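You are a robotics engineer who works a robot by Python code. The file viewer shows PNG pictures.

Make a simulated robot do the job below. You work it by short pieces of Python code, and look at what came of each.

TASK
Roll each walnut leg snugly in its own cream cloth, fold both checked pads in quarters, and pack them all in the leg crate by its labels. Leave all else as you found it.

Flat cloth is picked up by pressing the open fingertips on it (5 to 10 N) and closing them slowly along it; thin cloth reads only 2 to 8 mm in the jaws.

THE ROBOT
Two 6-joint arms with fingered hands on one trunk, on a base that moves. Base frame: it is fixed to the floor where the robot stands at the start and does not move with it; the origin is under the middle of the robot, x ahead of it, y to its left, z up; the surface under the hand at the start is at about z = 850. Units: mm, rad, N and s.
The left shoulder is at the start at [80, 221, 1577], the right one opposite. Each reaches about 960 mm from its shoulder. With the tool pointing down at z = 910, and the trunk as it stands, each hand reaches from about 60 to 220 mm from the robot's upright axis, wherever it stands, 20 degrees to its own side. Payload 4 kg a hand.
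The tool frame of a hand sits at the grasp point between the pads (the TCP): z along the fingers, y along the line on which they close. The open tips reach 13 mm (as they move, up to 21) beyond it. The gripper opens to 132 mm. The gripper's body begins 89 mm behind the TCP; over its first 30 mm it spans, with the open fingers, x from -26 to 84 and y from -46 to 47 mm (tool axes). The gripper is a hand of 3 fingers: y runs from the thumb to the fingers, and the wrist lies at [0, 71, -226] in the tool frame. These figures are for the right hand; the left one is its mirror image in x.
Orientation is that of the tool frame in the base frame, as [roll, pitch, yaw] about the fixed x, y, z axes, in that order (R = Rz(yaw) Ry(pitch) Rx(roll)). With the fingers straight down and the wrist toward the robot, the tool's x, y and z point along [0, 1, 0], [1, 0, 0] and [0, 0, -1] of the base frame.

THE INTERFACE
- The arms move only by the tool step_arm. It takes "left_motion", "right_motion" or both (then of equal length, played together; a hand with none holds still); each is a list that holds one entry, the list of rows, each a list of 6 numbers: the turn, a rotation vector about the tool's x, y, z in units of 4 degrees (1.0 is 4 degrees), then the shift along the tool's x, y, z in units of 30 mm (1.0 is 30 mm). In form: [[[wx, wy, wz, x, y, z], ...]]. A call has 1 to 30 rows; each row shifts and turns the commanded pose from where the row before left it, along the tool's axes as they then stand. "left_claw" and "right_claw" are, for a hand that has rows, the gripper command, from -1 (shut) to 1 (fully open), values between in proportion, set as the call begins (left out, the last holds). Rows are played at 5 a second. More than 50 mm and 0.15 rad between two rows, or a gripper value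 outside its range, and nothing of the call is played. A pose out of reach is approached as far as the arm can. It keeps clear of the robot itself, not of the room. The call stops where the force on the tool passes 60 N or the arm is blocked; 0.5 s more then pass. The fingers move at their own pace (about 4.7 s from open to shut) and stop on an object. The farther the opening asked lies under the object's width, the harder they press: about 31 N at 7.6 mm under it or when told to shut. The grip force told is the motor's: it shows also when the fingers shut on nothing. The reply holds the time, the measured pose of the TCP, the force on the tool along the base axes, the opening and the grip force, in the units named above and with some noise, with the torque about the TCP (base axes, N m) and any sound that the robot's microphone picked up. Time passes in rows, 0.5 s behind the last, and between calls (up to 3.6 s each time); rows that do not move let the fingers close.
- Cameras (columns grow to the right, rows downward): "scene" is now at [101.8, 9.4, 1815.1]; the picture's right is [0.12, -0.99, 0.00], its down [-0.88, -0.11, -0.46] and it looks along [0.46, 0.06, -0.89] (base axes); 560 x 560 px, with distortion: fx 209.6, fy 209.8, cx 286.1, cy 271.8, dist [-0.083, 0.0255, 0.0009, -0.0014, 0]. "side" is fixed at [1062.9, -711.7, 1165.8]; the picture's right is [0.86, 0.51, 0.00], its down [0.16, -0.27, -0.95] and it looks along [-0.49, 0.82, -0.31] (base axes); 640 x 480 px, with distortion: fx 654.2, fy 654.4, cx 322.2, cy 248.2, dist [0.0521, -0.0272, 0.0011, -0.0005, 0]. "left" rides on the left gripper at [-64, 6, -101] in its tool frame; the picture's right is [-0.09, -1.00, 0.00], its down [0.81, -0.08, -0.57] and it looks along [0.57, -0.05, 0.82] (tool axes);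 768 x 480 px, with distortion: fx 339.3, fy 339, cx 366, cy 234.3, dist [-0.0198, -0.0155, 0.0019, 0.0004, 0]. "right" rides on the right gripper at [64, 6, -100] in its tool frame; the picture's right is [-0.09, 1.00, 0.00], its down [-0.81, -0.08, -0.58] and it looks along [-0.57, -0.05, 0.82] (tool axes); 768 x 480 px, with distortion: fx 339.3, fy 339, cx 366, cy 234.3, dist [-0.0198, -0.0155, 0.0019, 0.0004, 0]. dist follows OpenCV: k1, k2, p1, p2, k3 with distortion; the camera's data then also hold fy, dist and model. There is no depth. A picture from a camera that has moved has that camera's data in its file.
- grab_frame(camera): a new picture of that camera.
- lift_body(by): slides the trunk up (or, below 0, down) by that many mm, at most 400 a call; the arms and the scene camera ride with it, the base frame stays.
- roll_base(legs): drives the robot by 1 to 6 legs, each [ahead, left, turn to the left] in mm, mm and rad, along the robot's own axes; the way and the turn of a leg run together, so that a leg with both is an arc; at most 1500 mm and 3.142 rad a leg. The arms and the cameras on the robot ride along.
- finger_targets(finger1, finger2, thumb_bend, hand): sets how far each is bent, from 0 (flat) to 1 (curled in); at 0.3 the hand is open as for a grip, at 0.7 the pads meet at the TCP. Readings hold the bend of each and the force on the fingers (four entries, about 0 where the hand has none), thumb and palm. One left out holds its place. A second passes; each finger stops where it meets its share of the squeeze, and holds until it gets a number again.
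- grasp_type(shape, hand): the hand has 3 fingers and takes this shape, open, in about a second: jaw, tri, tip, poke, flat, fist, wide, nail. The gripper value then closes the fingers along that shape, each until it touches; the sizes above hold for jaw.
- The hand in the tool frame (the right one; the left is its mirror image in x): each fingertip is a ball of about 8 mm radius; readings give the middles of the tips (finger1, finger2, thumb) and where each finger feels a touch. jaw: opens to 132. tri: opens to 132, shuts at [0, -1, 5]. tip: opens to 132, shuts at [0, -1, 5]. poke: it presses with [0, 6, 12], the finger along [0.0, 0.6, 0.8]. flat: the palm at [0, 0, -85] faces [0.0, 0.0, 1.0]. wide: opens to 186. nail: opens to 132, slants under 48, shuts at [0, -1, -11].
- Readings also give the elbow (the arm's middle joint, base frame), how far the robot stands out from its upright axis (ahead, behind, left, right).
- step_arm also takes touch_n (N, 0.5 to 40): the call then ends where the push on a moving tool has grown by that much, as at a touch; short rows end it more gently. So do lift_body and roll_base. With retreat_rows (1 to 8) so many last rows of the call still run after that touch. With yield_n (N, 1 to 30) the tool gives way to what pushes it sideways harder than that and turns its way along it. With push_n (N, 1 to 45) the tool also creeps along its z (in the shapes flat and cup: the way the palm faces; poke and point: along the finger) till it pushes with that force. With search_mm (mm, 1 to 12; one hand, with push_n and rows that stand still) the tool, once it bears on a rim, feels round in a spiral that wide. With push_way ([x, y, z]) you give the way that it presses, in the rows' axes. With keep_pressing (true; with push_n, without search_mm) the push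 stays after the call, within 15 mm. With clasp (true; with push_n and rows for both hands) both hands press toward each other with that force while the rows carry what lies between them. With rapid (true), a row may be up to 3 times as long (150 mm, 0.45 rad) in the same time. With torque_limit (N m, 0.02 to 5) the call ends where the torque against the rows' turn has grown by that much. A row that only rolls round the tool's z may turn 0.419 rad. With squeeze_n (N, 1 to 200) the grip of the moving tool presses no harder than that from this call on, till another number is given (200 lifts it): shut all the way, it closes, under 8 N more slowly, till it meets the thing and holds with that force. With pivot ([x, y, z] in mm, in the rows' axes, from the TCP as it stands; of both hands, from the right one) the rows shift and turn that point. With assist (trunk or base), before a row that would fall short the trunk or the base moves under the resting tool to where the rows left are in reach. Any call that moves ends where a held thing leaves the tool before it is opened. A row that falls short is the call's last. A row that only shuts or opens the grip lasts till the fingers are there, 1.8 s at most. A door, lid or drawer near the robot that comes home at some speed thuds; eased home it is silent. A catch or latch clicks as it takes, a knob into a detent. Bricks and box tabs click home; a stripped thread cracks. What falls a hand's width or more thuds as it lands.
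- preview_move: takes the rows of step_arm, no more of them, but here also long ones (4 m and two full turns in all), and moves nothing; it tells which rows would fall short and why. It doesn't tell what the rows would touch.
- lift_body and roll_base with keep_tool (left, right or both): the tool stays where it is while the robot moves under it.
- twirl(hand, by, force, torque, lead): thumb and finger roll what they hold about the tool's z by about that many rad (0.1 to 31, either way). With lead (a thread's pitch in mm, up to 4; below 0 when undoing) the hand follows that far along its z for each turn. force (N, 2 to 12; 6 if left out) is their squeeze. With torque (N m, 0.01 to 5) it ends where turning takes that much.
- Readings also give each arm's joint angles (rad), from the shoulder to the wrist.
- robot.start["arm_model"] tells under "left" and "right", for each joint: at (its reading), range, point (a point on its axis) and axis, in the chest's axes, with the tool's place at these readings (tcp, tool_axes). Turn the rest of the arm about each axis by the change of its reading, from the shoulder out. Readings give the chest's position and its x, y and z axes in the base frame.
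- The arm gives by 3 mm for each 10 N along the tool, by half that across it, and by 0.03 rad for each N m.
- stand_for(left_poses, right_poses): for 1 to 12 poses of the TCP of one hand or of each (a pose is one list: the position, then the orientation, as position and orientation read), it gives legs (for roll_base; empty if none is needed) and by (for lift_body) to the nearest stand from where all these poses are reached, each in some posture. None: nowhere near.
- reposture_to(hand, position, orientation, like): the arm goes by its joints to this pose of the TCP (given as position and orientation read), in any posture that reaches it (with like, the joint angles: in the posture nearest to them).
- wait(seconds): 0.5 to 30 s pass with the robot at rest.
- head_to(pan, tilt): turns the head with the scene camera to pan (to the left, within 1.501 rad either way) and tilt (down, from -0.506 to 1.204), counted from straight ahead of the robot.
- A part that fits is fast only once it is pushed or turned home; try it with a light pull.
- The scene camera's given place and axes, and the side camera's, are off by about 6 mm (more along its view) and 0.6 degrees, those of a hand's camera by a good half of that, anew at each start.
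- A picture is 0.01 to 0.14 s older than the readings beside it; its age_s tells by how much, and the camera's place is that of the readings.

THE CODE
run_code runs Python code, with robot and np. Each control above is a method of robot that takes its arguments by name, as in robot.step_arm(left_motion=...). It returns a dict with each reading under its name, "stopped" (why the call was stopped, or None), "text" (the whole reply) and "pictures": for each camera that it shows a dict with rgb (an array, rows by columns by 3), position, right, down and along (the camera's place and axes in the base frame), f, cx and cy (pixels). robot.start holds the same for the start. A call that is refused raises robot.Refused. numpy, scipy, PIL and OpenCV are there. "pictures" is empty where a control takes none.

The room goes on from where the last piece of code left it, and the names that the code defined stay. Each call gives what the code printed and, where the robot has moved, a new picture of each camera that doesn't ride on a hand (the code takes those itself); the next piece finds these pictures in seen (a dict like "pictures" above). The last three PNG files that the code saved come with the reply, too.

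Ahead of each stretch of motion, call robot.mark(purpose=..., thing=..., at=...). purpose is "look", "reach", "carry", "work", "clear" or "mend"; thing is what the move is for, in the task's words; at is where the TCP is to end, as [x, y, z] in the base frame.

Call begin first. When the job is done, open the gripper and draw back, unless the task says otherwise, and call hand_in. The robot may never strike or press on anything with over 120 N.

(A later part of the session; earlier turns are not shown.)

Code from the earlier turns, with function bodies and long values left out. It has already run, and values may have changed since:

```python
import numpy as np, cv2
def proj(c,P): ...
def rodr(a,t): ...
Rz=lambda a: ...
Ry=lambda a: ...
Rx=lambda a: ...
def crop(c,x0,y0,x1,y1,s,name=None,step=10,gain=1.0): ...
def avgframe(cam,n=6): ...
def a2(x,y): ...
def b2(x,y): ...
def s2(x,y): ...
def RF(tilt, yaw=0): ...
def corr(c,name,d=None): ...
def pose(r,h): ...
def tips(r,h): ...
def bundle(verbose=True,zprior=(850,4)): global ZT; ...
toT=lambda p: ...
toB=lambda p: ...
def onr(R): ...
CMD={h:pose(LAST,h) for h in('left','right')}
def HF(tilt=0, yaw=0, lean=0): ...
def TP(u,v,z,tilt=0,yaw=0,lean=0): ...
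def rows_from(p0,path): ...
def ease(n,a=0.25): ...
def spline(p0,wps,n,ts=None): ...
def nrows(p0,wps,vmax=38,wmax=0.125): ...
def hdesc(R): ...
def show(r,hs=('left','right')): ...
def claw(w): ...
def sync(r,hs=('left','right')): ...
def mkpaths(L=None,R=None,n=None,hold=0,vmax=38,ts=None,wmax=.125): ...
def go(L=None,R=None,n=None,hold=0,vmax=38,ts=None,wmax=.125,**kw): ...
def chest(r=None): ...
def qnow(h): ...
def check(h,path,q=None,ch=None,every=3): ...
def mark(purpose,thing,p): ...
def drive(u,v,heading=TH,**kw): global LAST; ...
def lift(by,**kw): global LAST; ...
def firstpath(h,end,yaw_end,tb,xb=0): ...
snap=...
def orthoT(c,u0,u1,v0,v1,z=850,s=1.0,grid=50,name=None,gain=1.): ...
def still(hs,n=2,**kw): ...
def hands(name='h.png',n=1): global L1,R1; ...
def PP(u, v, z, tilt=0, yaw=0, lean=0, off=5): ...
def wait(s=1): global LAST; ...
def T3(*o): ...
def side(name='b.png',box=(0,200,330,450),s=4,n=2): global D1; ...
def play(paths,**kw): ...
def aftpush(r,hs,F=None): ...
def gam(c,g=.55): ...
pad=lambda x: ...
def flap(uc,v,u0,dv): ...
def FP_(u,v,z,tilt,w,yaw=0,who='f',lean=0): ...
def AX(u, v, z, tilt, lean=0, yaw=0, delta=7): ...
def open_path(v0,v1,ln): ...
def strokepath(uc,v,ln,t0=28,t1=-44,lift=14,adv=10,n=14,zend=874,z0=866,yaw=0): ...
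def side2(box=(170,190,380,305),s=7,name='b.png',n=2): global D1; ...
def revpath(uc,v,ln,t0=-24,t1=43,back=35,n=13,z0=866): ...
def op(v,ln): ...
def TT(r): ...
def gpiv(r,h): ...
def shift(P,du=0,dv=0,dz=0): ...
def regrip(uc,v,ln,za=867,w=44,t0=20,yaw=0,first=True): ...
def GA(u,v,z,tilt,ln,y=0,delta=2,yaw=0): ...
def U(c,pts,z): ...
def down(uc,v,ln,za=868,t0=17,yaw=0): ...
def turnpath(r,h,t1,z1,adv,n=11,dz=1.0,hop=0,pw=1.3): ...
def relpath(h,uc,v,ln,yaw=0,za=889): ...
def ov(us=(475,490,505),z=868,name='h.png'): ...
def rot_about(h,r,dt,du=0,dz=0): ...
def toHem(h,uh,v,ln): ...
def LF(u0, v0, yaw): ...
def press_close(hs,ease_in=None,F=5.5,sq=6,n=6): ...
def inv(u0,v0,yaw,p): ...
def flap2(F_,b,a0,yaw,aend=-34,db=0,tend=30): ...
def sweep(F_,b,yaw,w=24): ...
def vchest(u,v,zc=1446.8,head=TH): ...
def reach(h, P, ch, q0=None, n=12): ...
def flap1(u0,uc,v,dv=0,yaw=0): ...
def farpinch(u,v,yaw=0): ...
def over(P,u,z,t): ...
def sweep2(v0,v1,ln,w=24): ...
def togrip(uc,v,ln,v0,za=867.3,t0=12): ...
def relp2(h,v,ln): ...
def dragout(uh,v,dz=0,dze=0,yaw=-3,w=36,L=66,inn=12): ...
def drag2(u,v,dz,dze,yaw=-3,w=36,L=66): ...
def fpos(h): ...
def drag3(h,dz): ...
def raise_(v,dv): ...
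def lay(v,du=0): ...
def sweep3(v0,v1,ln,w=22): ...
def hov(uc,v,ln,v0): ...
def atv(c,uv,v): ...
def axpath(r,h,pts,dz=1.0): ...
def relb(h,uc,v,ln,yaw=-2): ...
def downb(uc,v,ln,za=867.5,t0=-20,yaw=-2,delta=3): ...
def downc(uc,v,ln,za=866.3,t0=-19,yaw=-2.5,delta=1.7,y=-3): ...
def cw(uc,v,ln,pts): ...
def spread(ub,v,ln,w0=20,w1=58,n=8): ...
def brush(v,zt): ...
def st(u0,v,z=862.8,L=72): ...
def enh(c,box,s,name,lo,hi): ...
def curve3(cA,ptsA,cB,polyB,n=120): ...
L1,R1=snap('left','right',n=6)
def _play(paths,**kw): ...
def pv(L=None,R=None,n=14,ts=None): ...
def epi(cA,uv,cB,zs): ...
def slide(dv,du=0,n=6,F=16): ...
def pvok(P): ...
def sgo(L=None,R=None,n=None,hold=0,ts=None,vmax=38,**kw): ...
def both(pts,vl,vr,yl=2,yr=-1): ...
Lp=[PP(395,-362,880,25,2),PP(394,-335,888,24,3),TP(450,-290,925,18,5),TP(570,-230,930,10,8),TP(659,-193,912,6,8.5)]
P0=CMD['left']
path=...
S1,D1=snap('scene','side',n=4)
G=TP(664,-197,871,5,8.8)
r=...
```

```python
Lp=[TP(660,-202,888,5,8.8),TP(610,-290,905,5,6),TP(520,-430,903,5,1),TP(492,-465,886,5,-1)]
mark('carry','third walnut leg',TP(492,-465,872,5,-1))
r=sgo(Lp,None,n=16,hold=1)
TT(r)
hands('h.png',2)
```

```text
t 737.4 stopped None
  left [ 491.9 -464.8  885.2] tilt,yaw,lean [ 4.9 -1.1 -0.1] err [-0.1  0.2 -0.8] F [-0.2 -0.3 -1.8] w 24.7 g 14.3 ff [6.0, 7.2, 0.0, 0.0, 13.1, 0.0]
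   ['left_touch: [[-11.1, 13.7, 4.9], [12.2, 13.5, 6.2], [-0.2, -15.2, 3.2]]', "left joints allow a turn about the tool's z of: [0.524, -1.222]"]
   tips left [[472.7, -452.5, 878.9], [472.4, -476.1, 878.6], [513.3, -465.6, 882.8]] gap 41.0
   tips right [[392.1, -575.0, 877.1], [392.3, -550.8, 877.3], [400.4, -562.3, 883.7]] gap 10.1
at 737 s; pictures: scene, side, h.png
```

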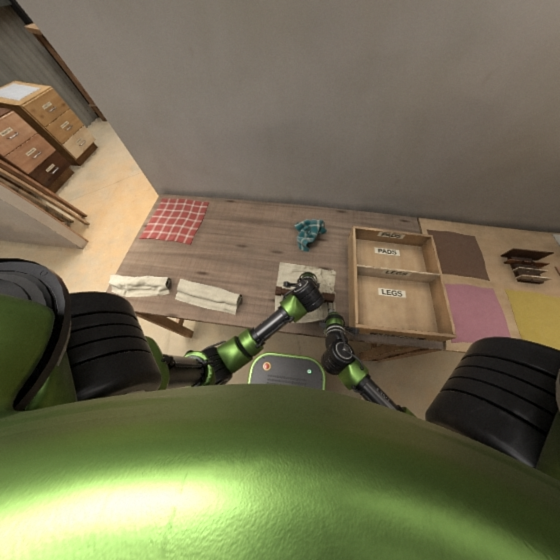

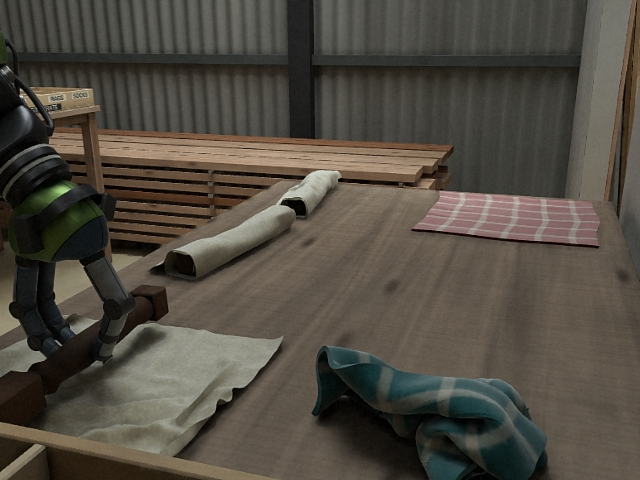

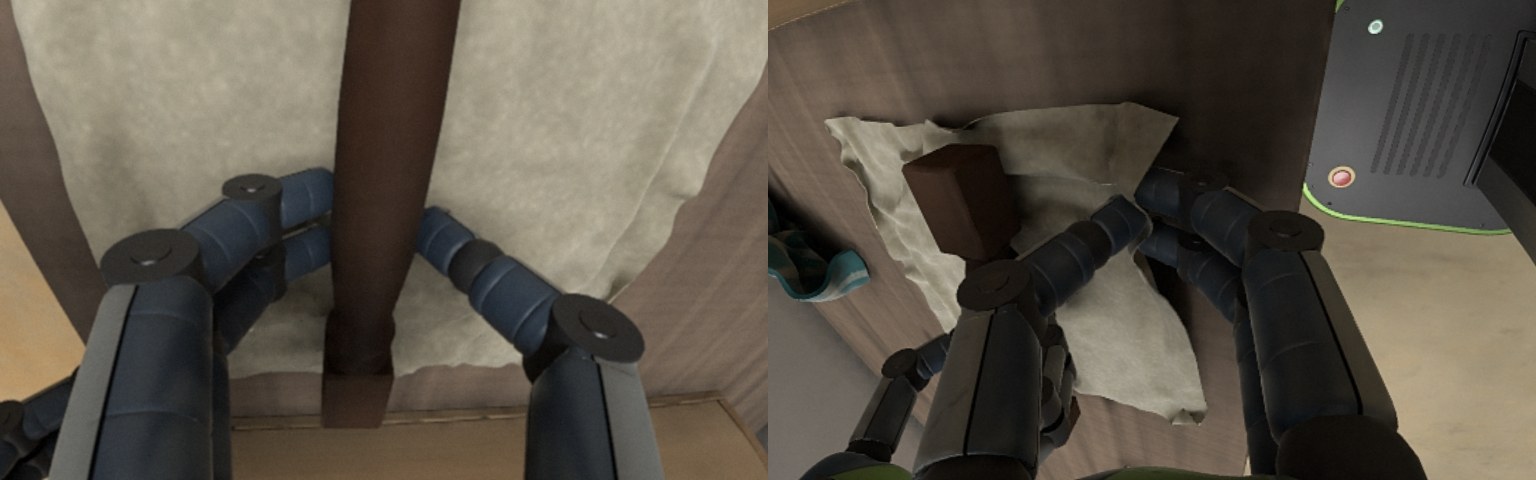

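```python
print('top far',T3((L1,(381,428)),(R1,(902-768,166))),'top near',T3((L1,(321,428)),(R1,(947-768,144))))
print('left end top',T3((D1 if 0 else seen['side'],(144,285)),(L1,(0,0)))[0] if 0 else U(seen['side'],[(144,284.5),(166,288)],897))
print('cloth right edge L',U(L1,[(300,373),(410,373),(450,364),(500,363)],854))
```

```text
top far (array([ 506.3, -582.7,  894.7]), array([1.2, 1.2])) top near (array([ 475.4, -592.1,  889.7]), array([0.2, 0.2]))
left end top [[472.5, -333.2, 897.0], [501.7, -335.1, 897.0]]
cloth right edge L [[461.8, -595.5, 854.0], [533.2, -599.4, 854.0], [558.7, -590.8, 854.0], [593.8, -591.7, 854.0]]
at 737 s; pictures: none, as the robot has not moved
```

```python
mark('carry','third walnut leg',TP(492,-465.5,872,5,-1))
r=sgo(TP(492,-465.5,872,5,-1),None,n=4,touch_n=4)
if r['stopped']: sync(r,['left'])
TT(r)
```

```text
t 738.6 stopped None
  left [ 491.8 -465.3  871.4] tilt,yaw,lean [ 4.8 -1.1 -0.1] err [-0.2  0.2 -0.6] F [ 0.1 -0.6 -1.8] w 25.5 g 13.5 ff [5.7, 8.1, 0.0, 0.1, 13.7, 0.0]
   ['left_touch: [[-11.1, 14.3, 5.5], [10.9, 14.1, 5.0], [0.0, -15.5, 2.6]]', "left joints allow a turn about the tool's z of: [0.524, -1.222]"]
   tips left [[472.6, -453.0, 865.1], [472.2, -476.6, 864.9], [513.1, -466.1, 869.0]] gap 41.0
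   tips right [[392.1, -575.0, 877.1], [392.3, -550.8, 877.3], [400.4, -562.3, 883.7]] gap 10.1
at 739 s; pictures: scene, side
```

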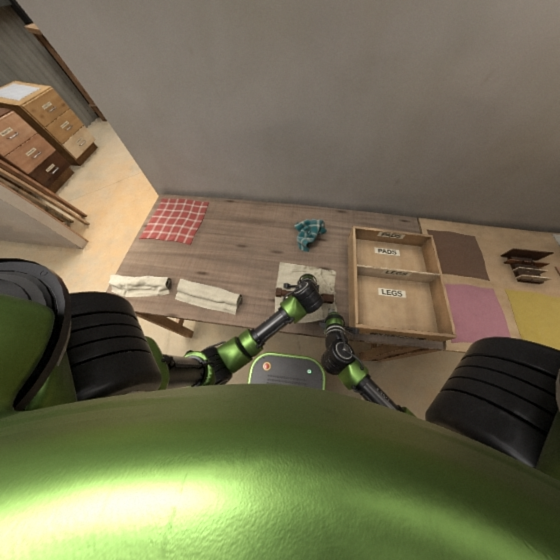

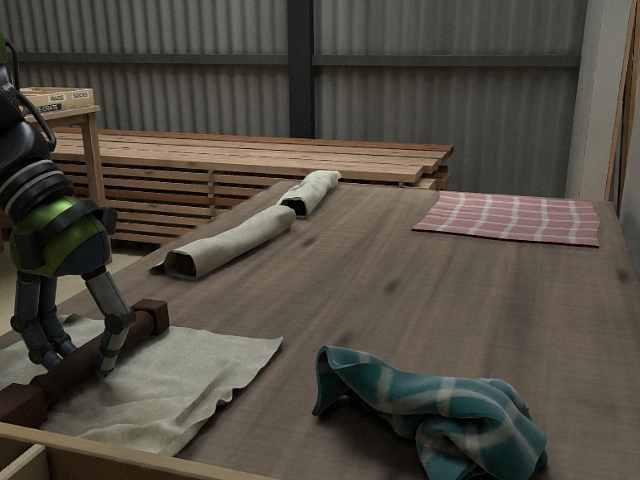

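```python
PL=TP(492,-465.5,871,5,-1)
H=TP(372,-424,912,22,0,-3)
mark('reach','third cream cloth',H)
pl=[PL]*3+spline(PL,[TP(490,-464,898,5,-1),TP(455,-445,922,10,0,-1),TP(405,-428,924,18,0,-3),H],13)+[H]
PR=CMD['right']; RH=PP(438,-562,924,12,-1,2)
pr=[PR]*7+spline(PR,[PP(412,-562,906,18,-1,1),RH],9)+[RH]
P={'left':pl,'right':pr}
print(pvok(P))
r=play(P,lw=38)
TT(r)
hands('h.png',2)
```

```text
True
t 743.1 stopped None
  left [ 371.8 -424.1  911. ] tilt,yaw,lean [22.1 -0.1 -3. ] err [-0.2 -0.1 -1. ] F [-0.5  0.  -0.7] w 37.2 g 0.2 ff [0.0, 0.0, 0.0, 0.0, 0.0, 0.0]
  right [ 437.4 -560.9  927.5] tilt,yaw,lean [12.1 -1.2  1.9] err [ 0.4  1.2 -1.4] F [-0.3 -0.7  0.9] w 0.0 g 14.2 ff [0.1, 0.0, 0.0, 0.1, 0.0, 0.0]
   ["left joints allow a turn about the tool's z of: [0.873, -1.047]", "right joints allow a turn about the tool's z of: [1.396, -0.175]"]
   tips left [[348.3, -412.7, 895.8], [348.6, -436.9, 896.5], [398.6, -423.6, 918.1]] gap 54.8
   tips right [[433.0, -572.6, 920.5], [433.4, -548.4, 921.6], [443.9, -561.4, 926.0]] gap 11.6
at 743 s; pictures: scene, side, h.png
```

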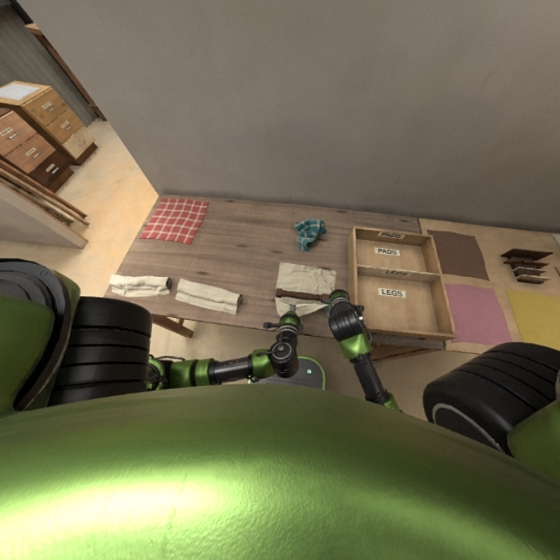

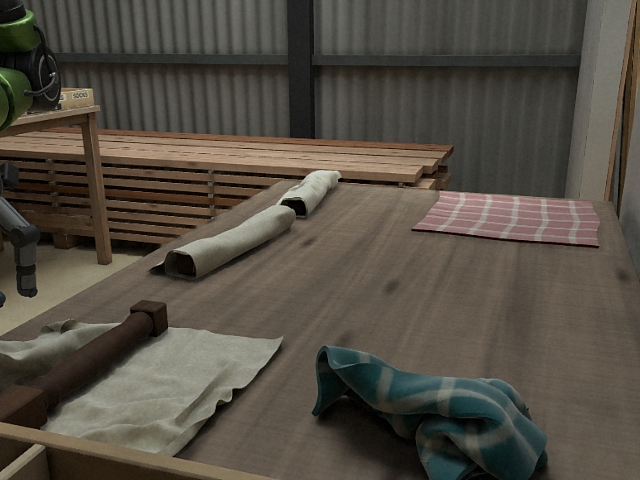

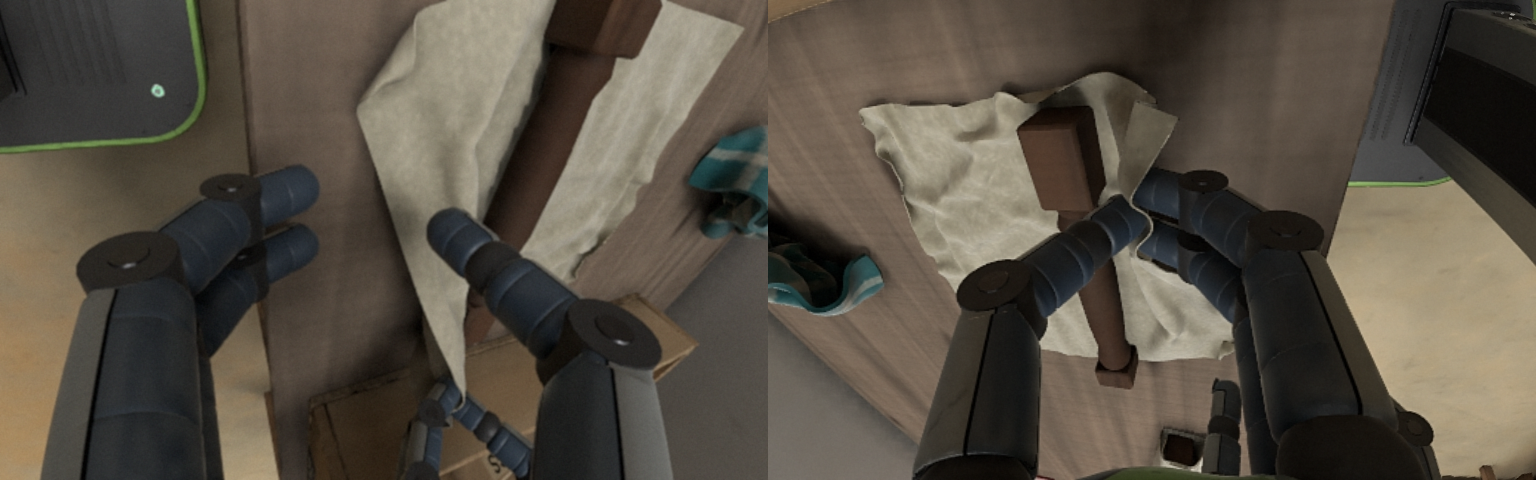

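```python
S1,D1=snap('scene','side',n=4)
orthoT(S1,330,700,-660,-300,860,2.8,20,'a.png')
crop(gam(L1,0.8),300,0,620,430,2.6,'b.png')
crop(gam(D1,0.8),0,280,200,440,6,'c.png')
A=np.array(U(L1,[(358,110)],855)[0]); print('A',A)
for uv,v in [((372,160),None),((385,205),None),((412,290),None),((440,350),None)]:
    print(uv,[U(L1,[uv],z)[0] for z in (855,865,875,885,895)])
```

```text
A [ 385.7 -401.5  855. ]
(372, 160) [[395.8, -426.0, 855.0], [390.9, -420.9, 865.0], [386.0, -415.7, 875.0], [381.1, -410.5, 885.0], [376.2, -405.3, 895.0]]
(385, 205) [[407.5, -454.0, 855.0], [401.7, -446.8, 865.0], [396.0, -439.6, 875.0], [390.3, -432.4, 885.0], [384.5, -425.2, 895.0]]
(412, 290) [[442.4, -532.6, 855.0], [434.1, -519.7, 865.0], [425.8, -506.8, 875.0], [417.6, -493.9, 885.0], [409.3, -481.1, 895.0]]
(440, 350) [[496.3, -633.2, 855.0], [484.2, -613.1, 865.0], [472.0, -592.9, 875.0], [459.9, -572.8, 885.0], [447.7, -552.6, 895.0]]
at 743 s; pictures: a.png, b.png, c.png
```

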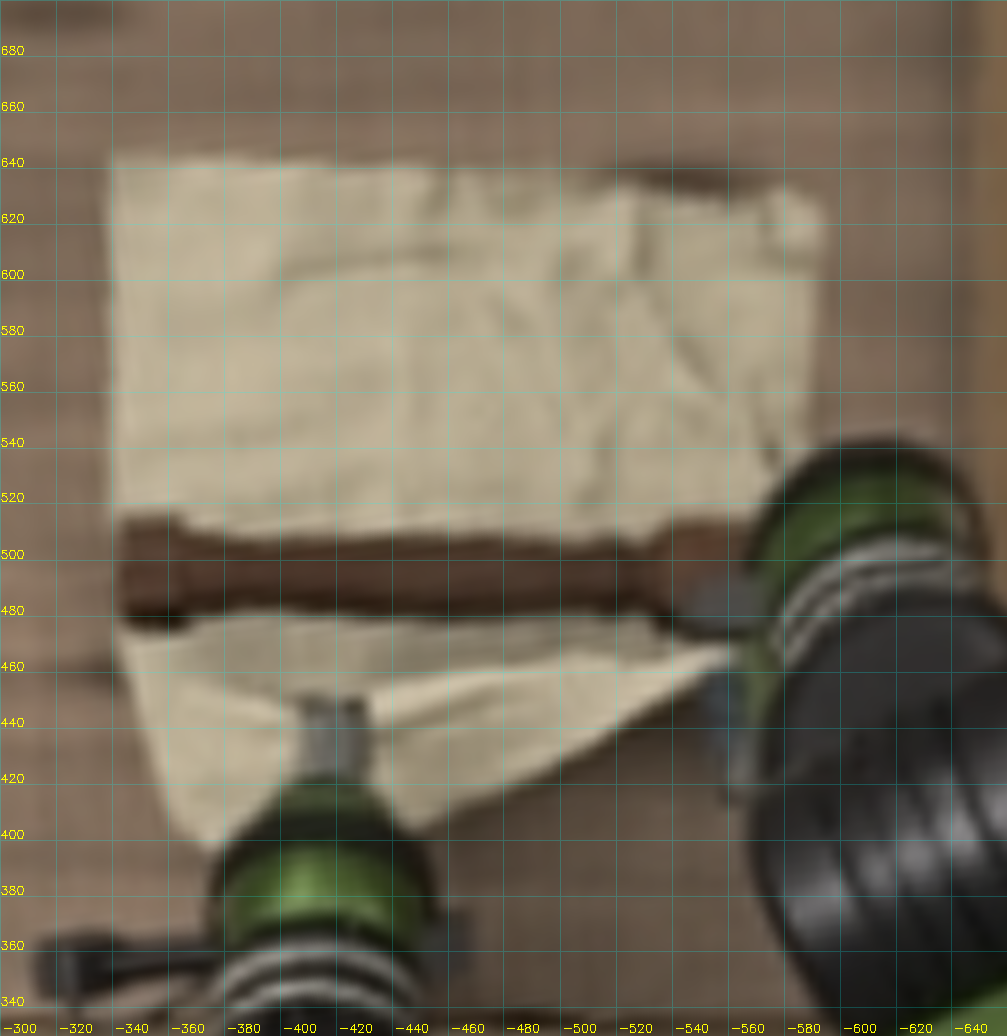

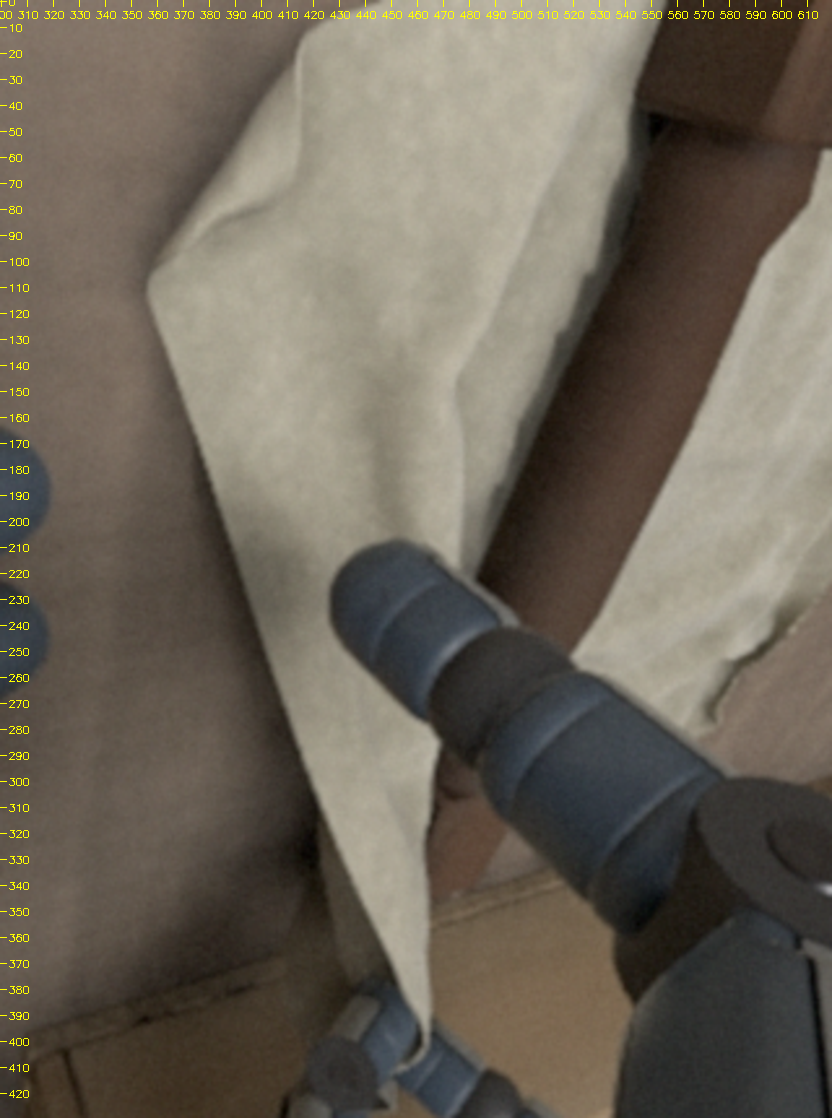

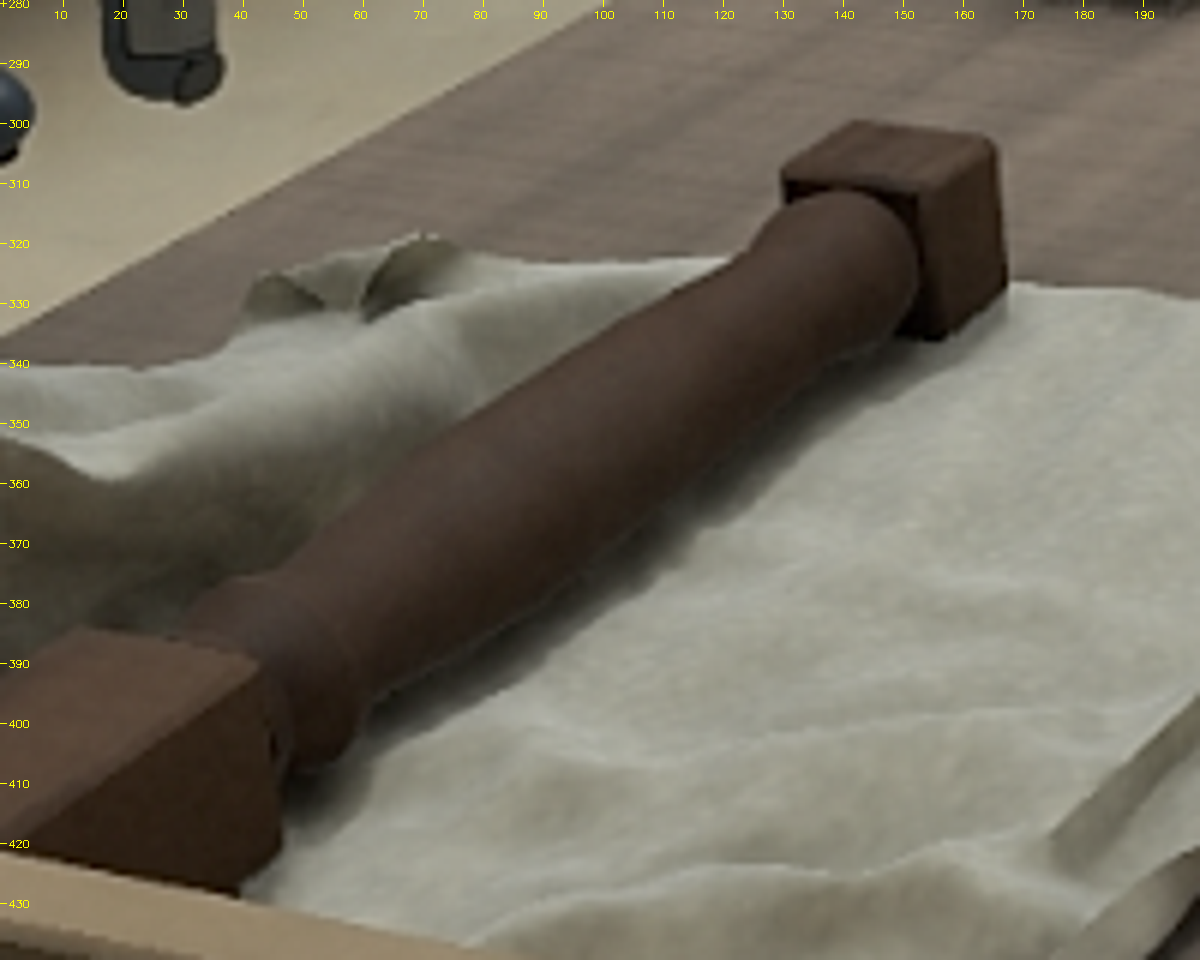

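```python
a=FP_(368,-434,878,28,28,9,'f',-8); b=FP_(386,-439,865,30,28,12,'f',-10); c=FP_(407,-444,864.5,30,28,12,'f',-10)
e=PP(414,-446,878,26,12,-10)
mark('reach','third cream cloth',e)
pv([a,b,c],None,n=10)
r=sgo([a,b,c],None,n=10,lw=28,touch_n=6)
TT(r)
hands('h.png',2)
```

```text
['every row is in reach']
t 746.5 stopped None
  left [ 422.8 -438.1  878.2] tilt,yaw,lean [30.4 12.  -9.9] err [-0.1 -0.2 -1. ] F [-0.9  0.7 -1.5] w 27.3 g 0.0 ff [0.0, 0.0, 0.0, 0.0, 0.1, 0.1]
   ["left joints allow a turn about the tool's z of: [1.047, -1.222]"]
   tips left [[405.3, -432.3, 860.0], [410.2, -455.9, 865.3], [443.5, -432.3, 886.1]] gap 44.3
   tips right [[433.1, -572.8, 920.4], [433.4, -548.6, 921.5], [444.0, -561.6, 925.9]] gap 11.6
at 747 s; pictures: scene, side, h.png
```

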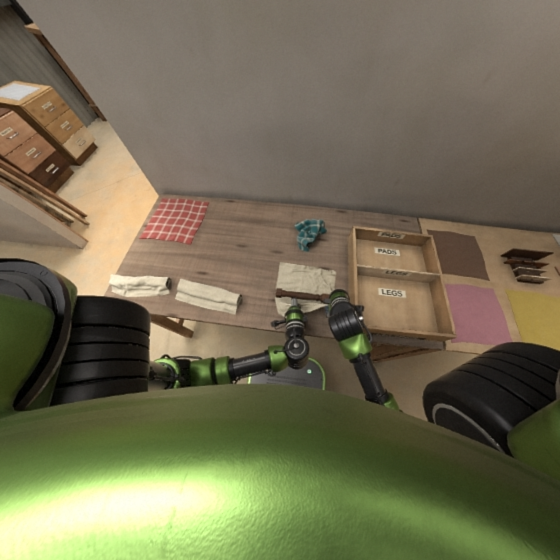

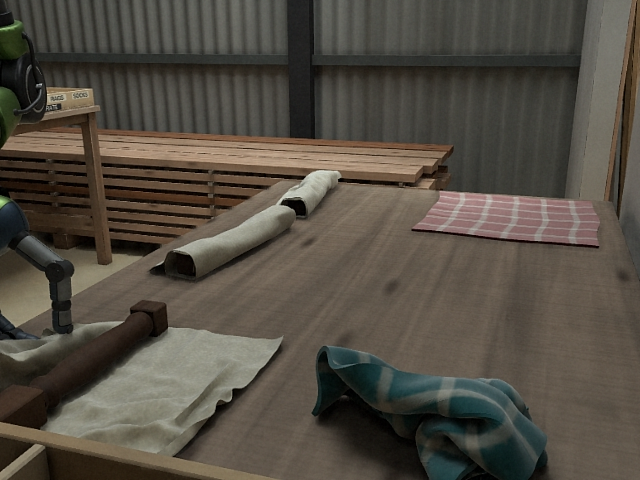

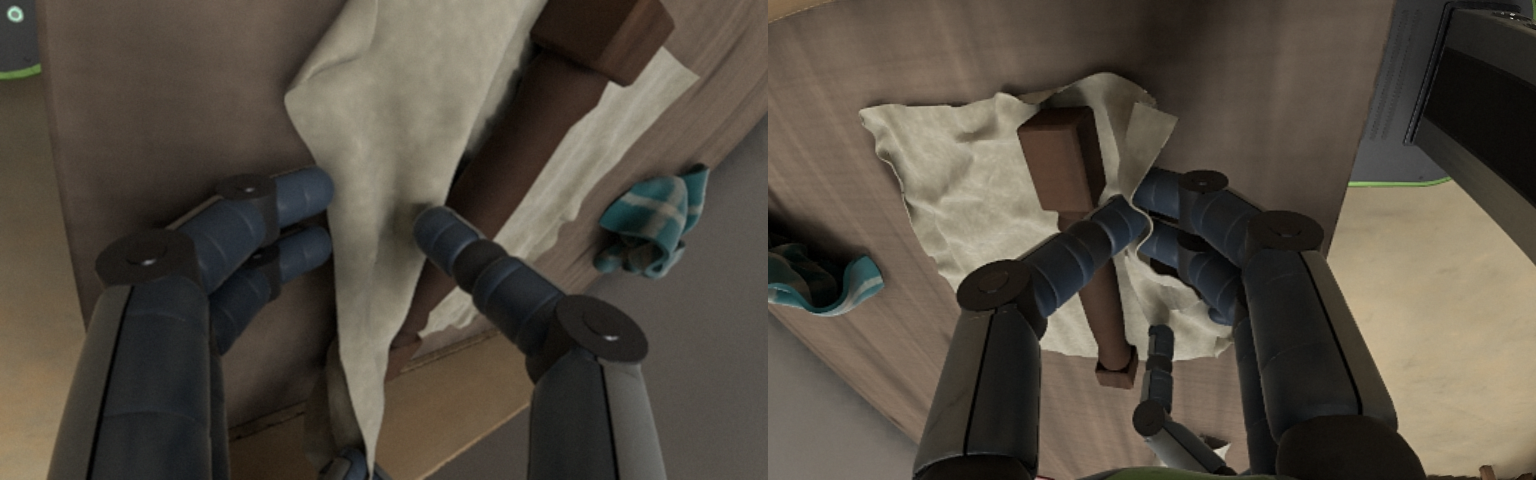

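```python
crop(gam(L1,0.7),240,60,480,400,3.4,'a.png')
D1,S1=snap('side','scene',n=4)
crop(gam(D1,0.7),0,290,120,400,9,'b.png')
orthoT(S1,350,520,-600,-320,860,4,20,'c.png')
for uv in [(285,97),(315,163),(333,215),(335,290),(342,360),(360,430)]:
    print(uv,[U(L1,[uv],z)[0] for z in (853,860,870,880,890)])
```

```text
(285, 97) [[393.2, -407.1, 853.0], [390.1, -404.5, 860.0], [385.7, -400.9, 870.0], [381.3, -397.3, 880.0], [376.9, -393.6, 890.0]]
(315, 163) [[409.1, -427.9, 853.0], [404.8, -423.7, 860.0], [398.7, -417.9, 870.0], [392.5, -412.0, 880.0], [386.4, -406.1, 890.0]]
(333, 215) [[424.7, -451.7, 853.0], [419.2, -445.8, 860.0], [411.4, -437.3, 870.0], [403.6, -428.8, 880.0], [395.7, -420.4, 890.0]]
(335, 290) [[444.3, -504.1, 853.0], [437.3, -494.2, 860.0], [427.4, -480.1, 870.0], [417.4, -465.9, 880.0], [407.5, -451.7, 890.0]]
(342, 360) [[482.6, -594.8, 853.0], [472.7, -578.0, 860.0], [458.6, -554.0, 870.0], [444.5, -530.0, 880.0], [430.4, -505.9, 890.0]]
(360, 430) [[604.9, -843.5, 853.0], [585.7, -807.8, 860.0], [558.3, -756.7, 870.0], [530.9, -705.7, 880.0], [503.5, -654.7, 890.0]]
at 747 s; pictures: a.png, b.png, c.png
```

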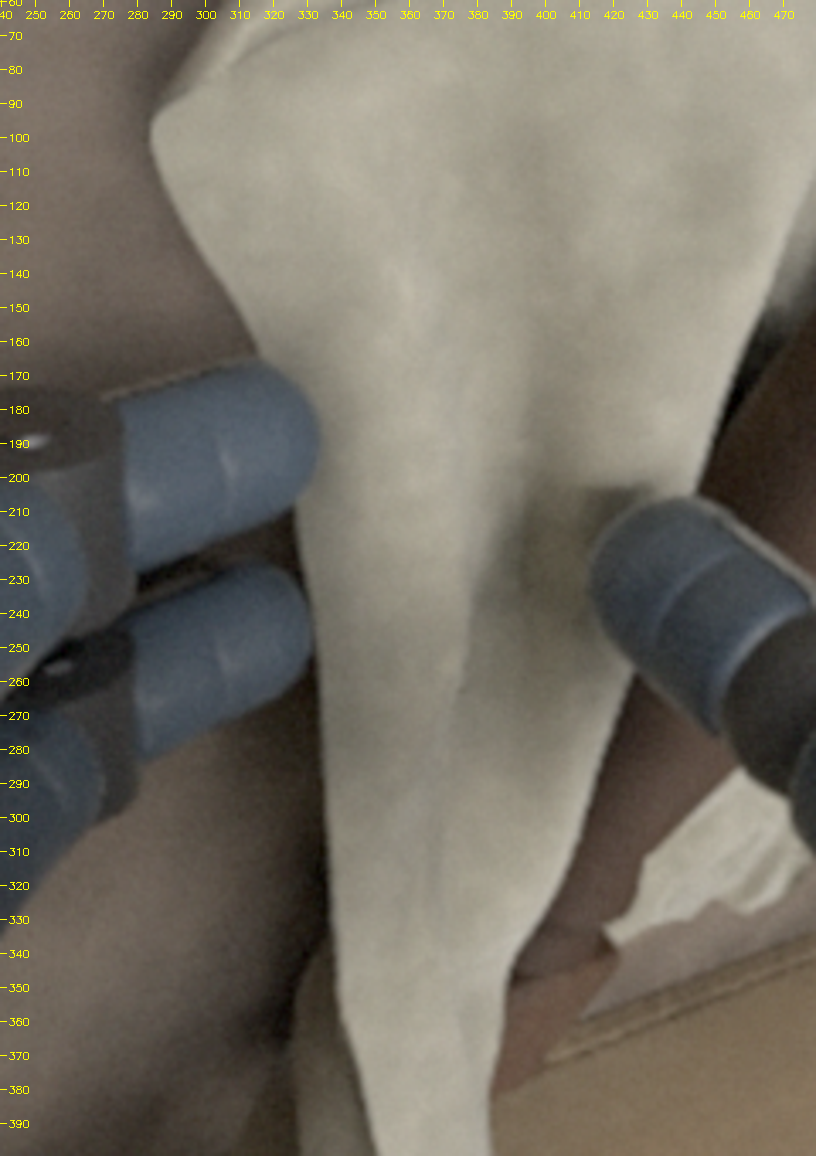

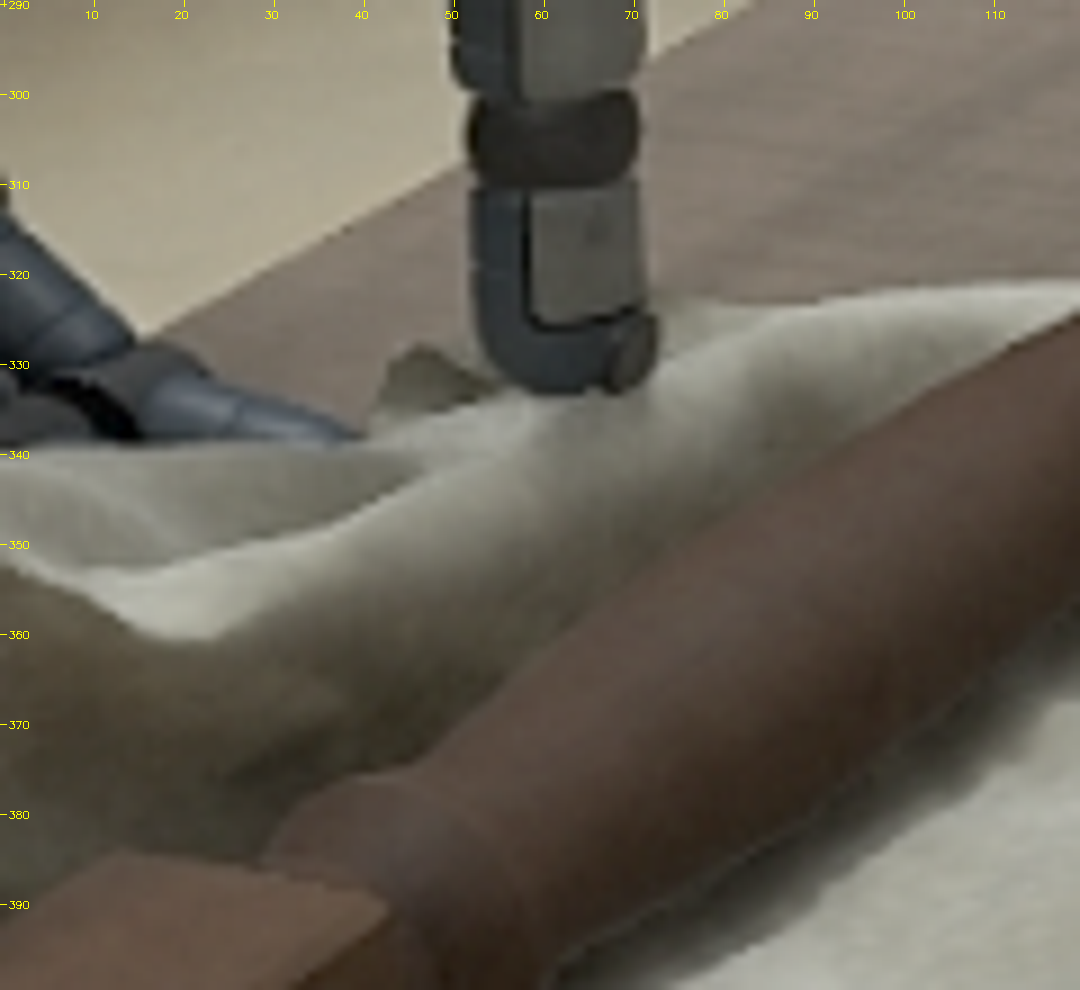

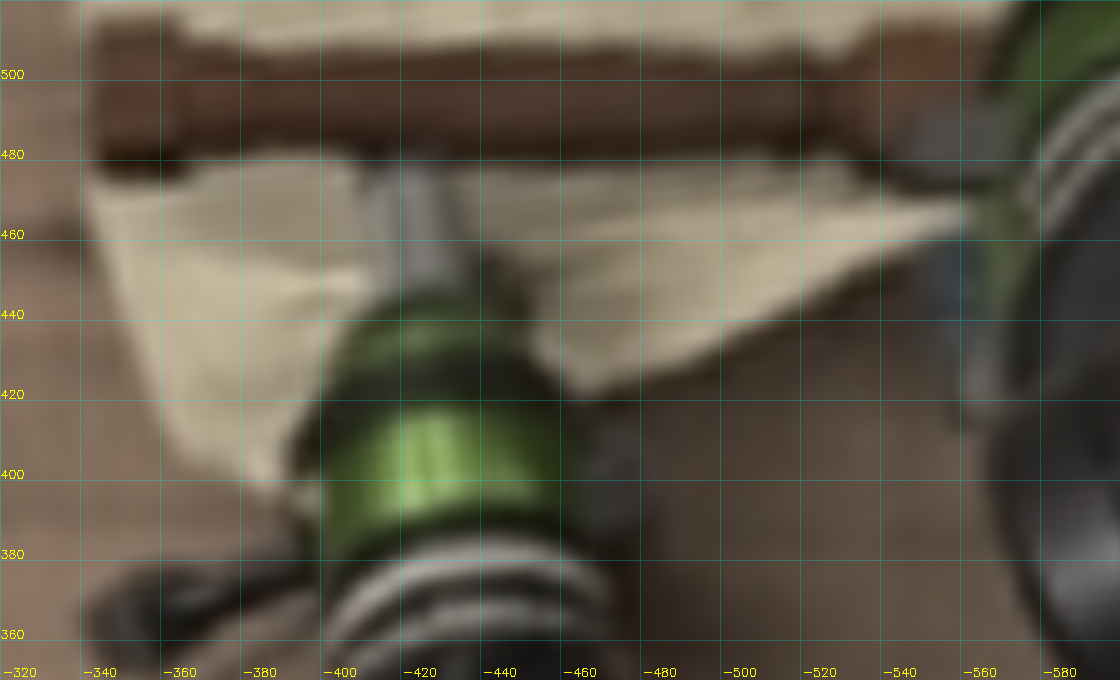

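```python
b=FP_(402,-452,864.5,30,28,12,'f',-10); b2=FP_(404,-466,864.5,30,28,12,'f',-10); c=FP_(421,-468,864.5,30,28,12,'f',-10)
mark('mend','third cream cloth',c)
r=sgo([b,b2,c],[PP(441,-561,928,11,-1,3),PP(444,-560,931,10,-1,4),PP(446,-560,933,10,-1,4)],n=7,touch_n=6)
TT(r)
hands('h.png',2)
```

```text
t 748.7 stopped None
  left [ 436.3 -462.2  878.1] tilt,yaw,lean [30.4 12.  -9.8] err [-0.6 -0.3 -1.1] F [-0.4  0.6 -1.3] w 27.3 g 0.1 ff [0.1, 0.1, 0.0, 0.1, 0.0, 0.0]
  right [ 446.1 -559.7  936.1] tilt,yaw,lean [10.4 -1.3  3.8] err [ 0.9  0.6 -1.8] F [ 0.5 -0.7  0.7] w 0.0 g 14.2 ff [0.1, 0.1, 0.2, 0.1, 0.1, 0.0]
   ["left joints allow a turn about the tool's z of: [1.222, -1.222]", "right joints allow a turn about the tool's z of: [1.396, -0.175]"]
   tips left [[418.8, -456.4, 859.9], [423.7, -480.0, 865.2], [457.0, -456.3, 886.0]] gap 44.3
   tips right [[441.5, -571.1, 928.8], [441.9, -547.0, 930.7], [452.6, -560.1, 934.4]] gap 11.6
at 749 s; pictures: scene, side, h.png
```

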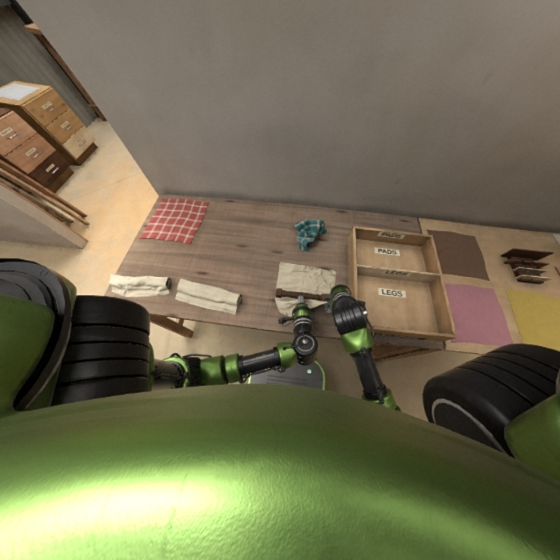

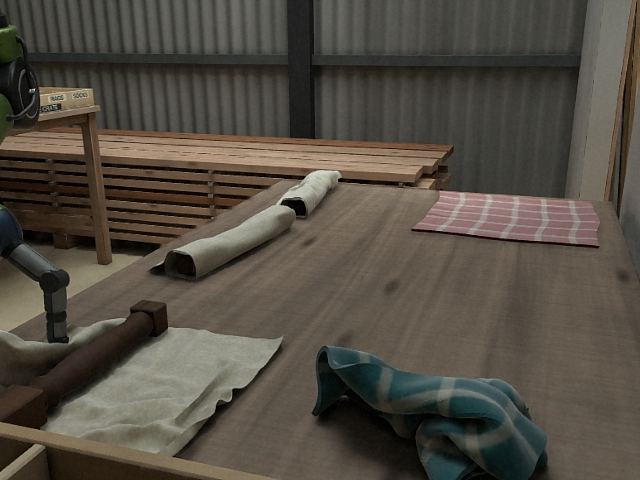

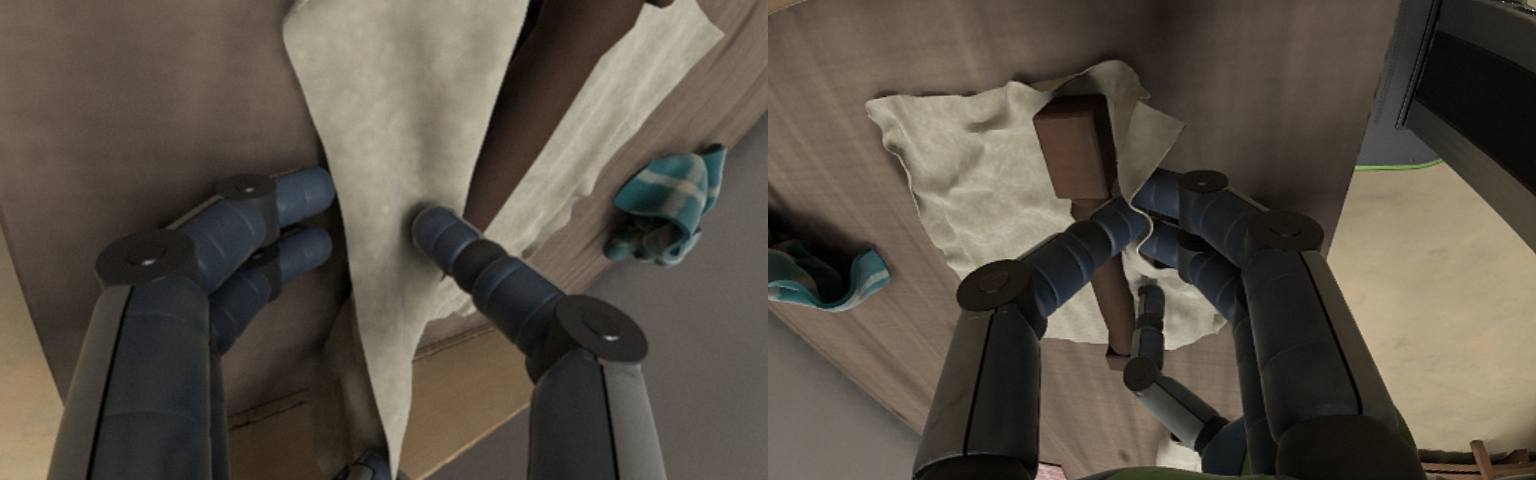

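```python
D1,=snap('side',n=4)
crop(gam(D1,0.7),0,290,130,390,9,'b.png')
crop(gam(L1,0.7),240,0,480,420,2.8,'a.png')
for uv in [(318,140),(331,180),(341,215),(348,260),(353,320)]:
    print(uv,[(U(L1,[uv],z)[0], np.round(proj(D1,toB(U(L1,[uv],z)[0])),0).tolist()) for z in (860,870,880,890)])
```

```text
(318, 140) [([416.7, -439.7, 860.0], [[38.0, 348.0]]), ([410.7, -434.7, 870.0], [[35.0, 336.0]]), ([404.8, -429.8, 880.0], [[32.0, 325.0]]), ([398.8, -424.9, 890.0], [[29.0, 313.0]])]
(331, 180) [([426.2, -453.9, 860.0], [[35.0, 356.0]]), ([419.1, -447.3, 870.0], [[33.0, 343.0]]), ([412.0, -440.7, 880.0], [[30.0, 330.0]]), ([404.9, -434.1, 890.0], [[28.0, 318.0]])]
(341, 215) [([436.1, -469.8, 860.0], [[32.0, 365.0]]), ([427.9, -461.3, 870.0], [[30.0, 350.0]]), ([419.6, -452.9, 880.0], [[28.0, 336.0]]), ([411.4, -444.4, 890.0], [[26.0, 322.0]])]
(348, 260) [([449.9, -496.8, 860.0], [[24.0, 381.0]]), ([440.0, -485.2, 870.0], [[22.0, 363.0]]), ([430.2, -473.5, 880.0], [[21.0, 347.0]]), ([420.3, -461.8, 890.0], [[20.0, 331.0]])]
(353, 320) [([474.6, -551.2, 860.0], [[0.0, 417.0]]), ([461.8, -533.1, 870.0], [[2.0, 393.0]]), ([449.1, -515.1, 880.0], [[4.0, 370.0]]), ([436.3, -497.0, 890.0], [[6.0, 349.0]])]
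at 749 s; pictures: b.png, a.png
```

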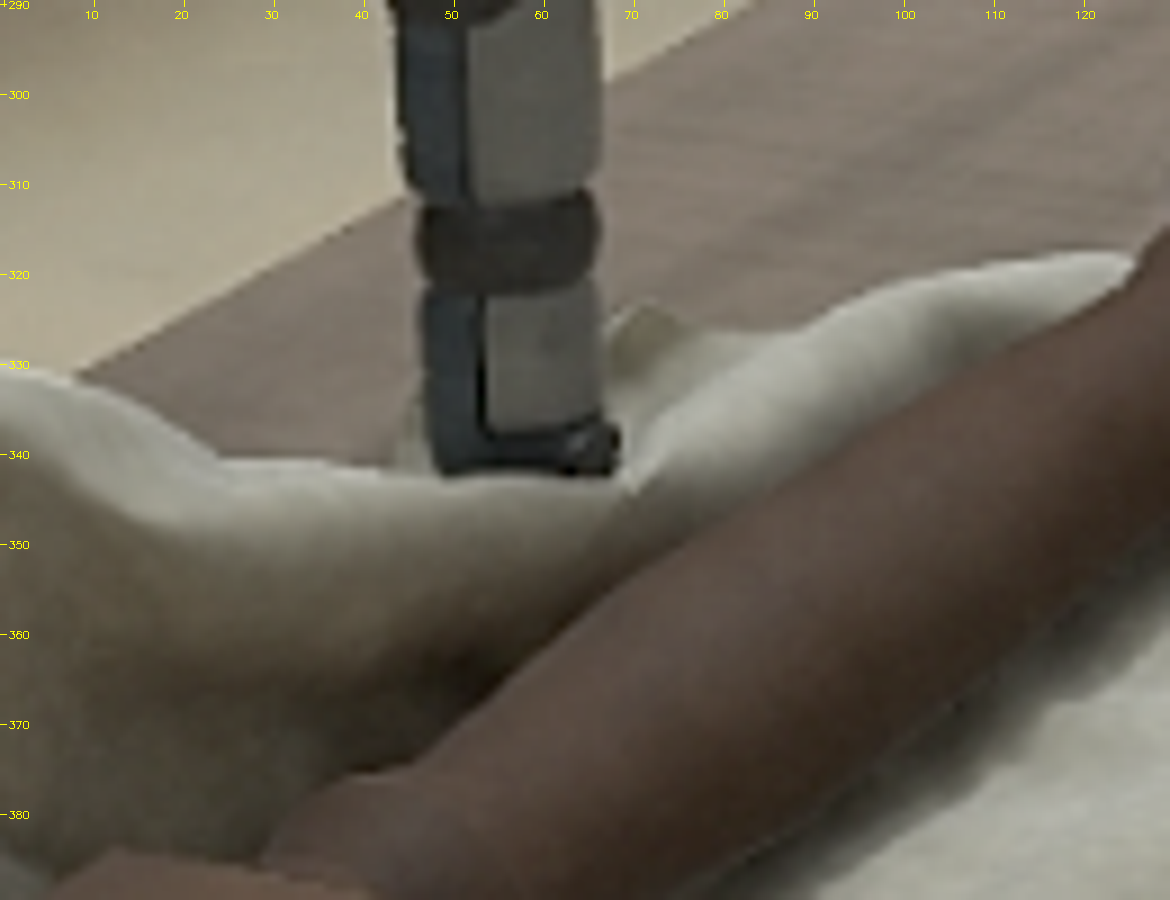

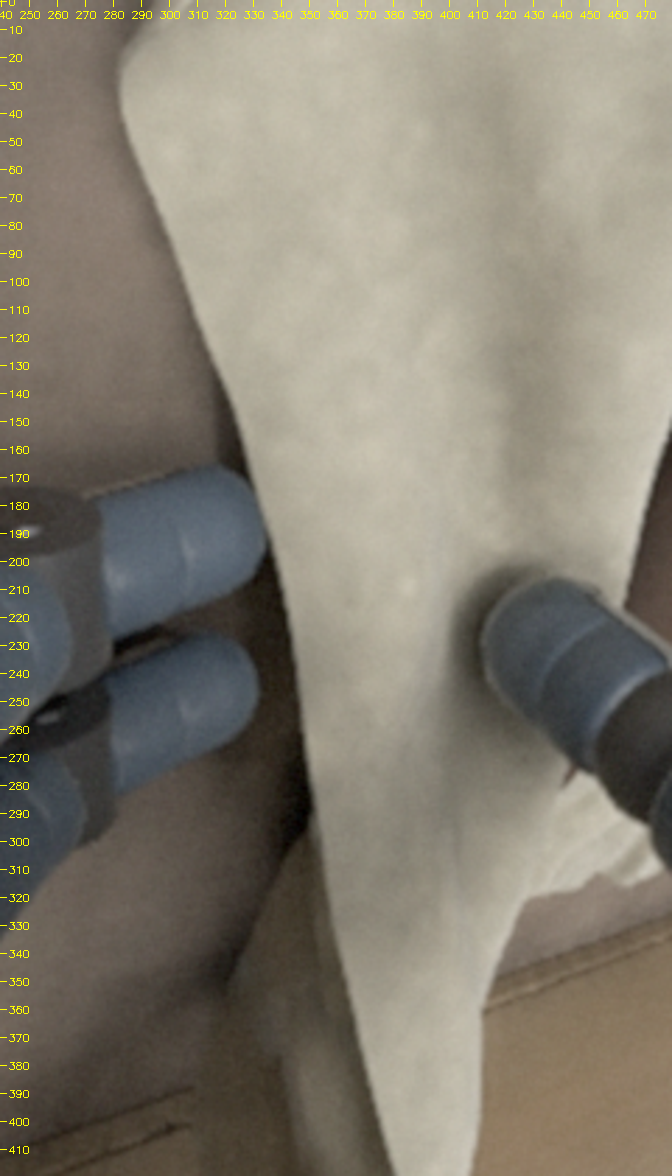

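```python
mark('work','third cream cloth',CMD['left'])
r=play({'left':[CMD['left']]*7},lw=0,squeeze_n=6)
TT(r)
hands('h.png',2)
```

```text
t 751.7 stopped None
  left [ 436.4 -462.3  878.2] tilt,yaw,lean [30.4 12.  -9.9] err [-0.5 -0.3 -1. ] F [-0.3  0.4 -1.5] w 0.0 g 6.5 ff [0.0, 0.1, 0.0, 0.0, 0.0, 0.1]
   ['left_mean force: [-0.65, 0.36, -1.51]', 'right_mean force: [0.73, -0.84, 0.59]', "left joints allow a turn about the tool's z of: [1.222, -1.222]"]
   tips left [[434.6, -451.6, 868.7], [437.7, -475.5, 873.0], [444.8, -460.9, 877.3]] gap 11.1
   tips right [[441.4, -571.2, 928.7], [441.8, -547.1, 930.6], [452.4, -560.2, 934.3]] gap 11.6
at 752 s; pictures: scene, side, h.png
```

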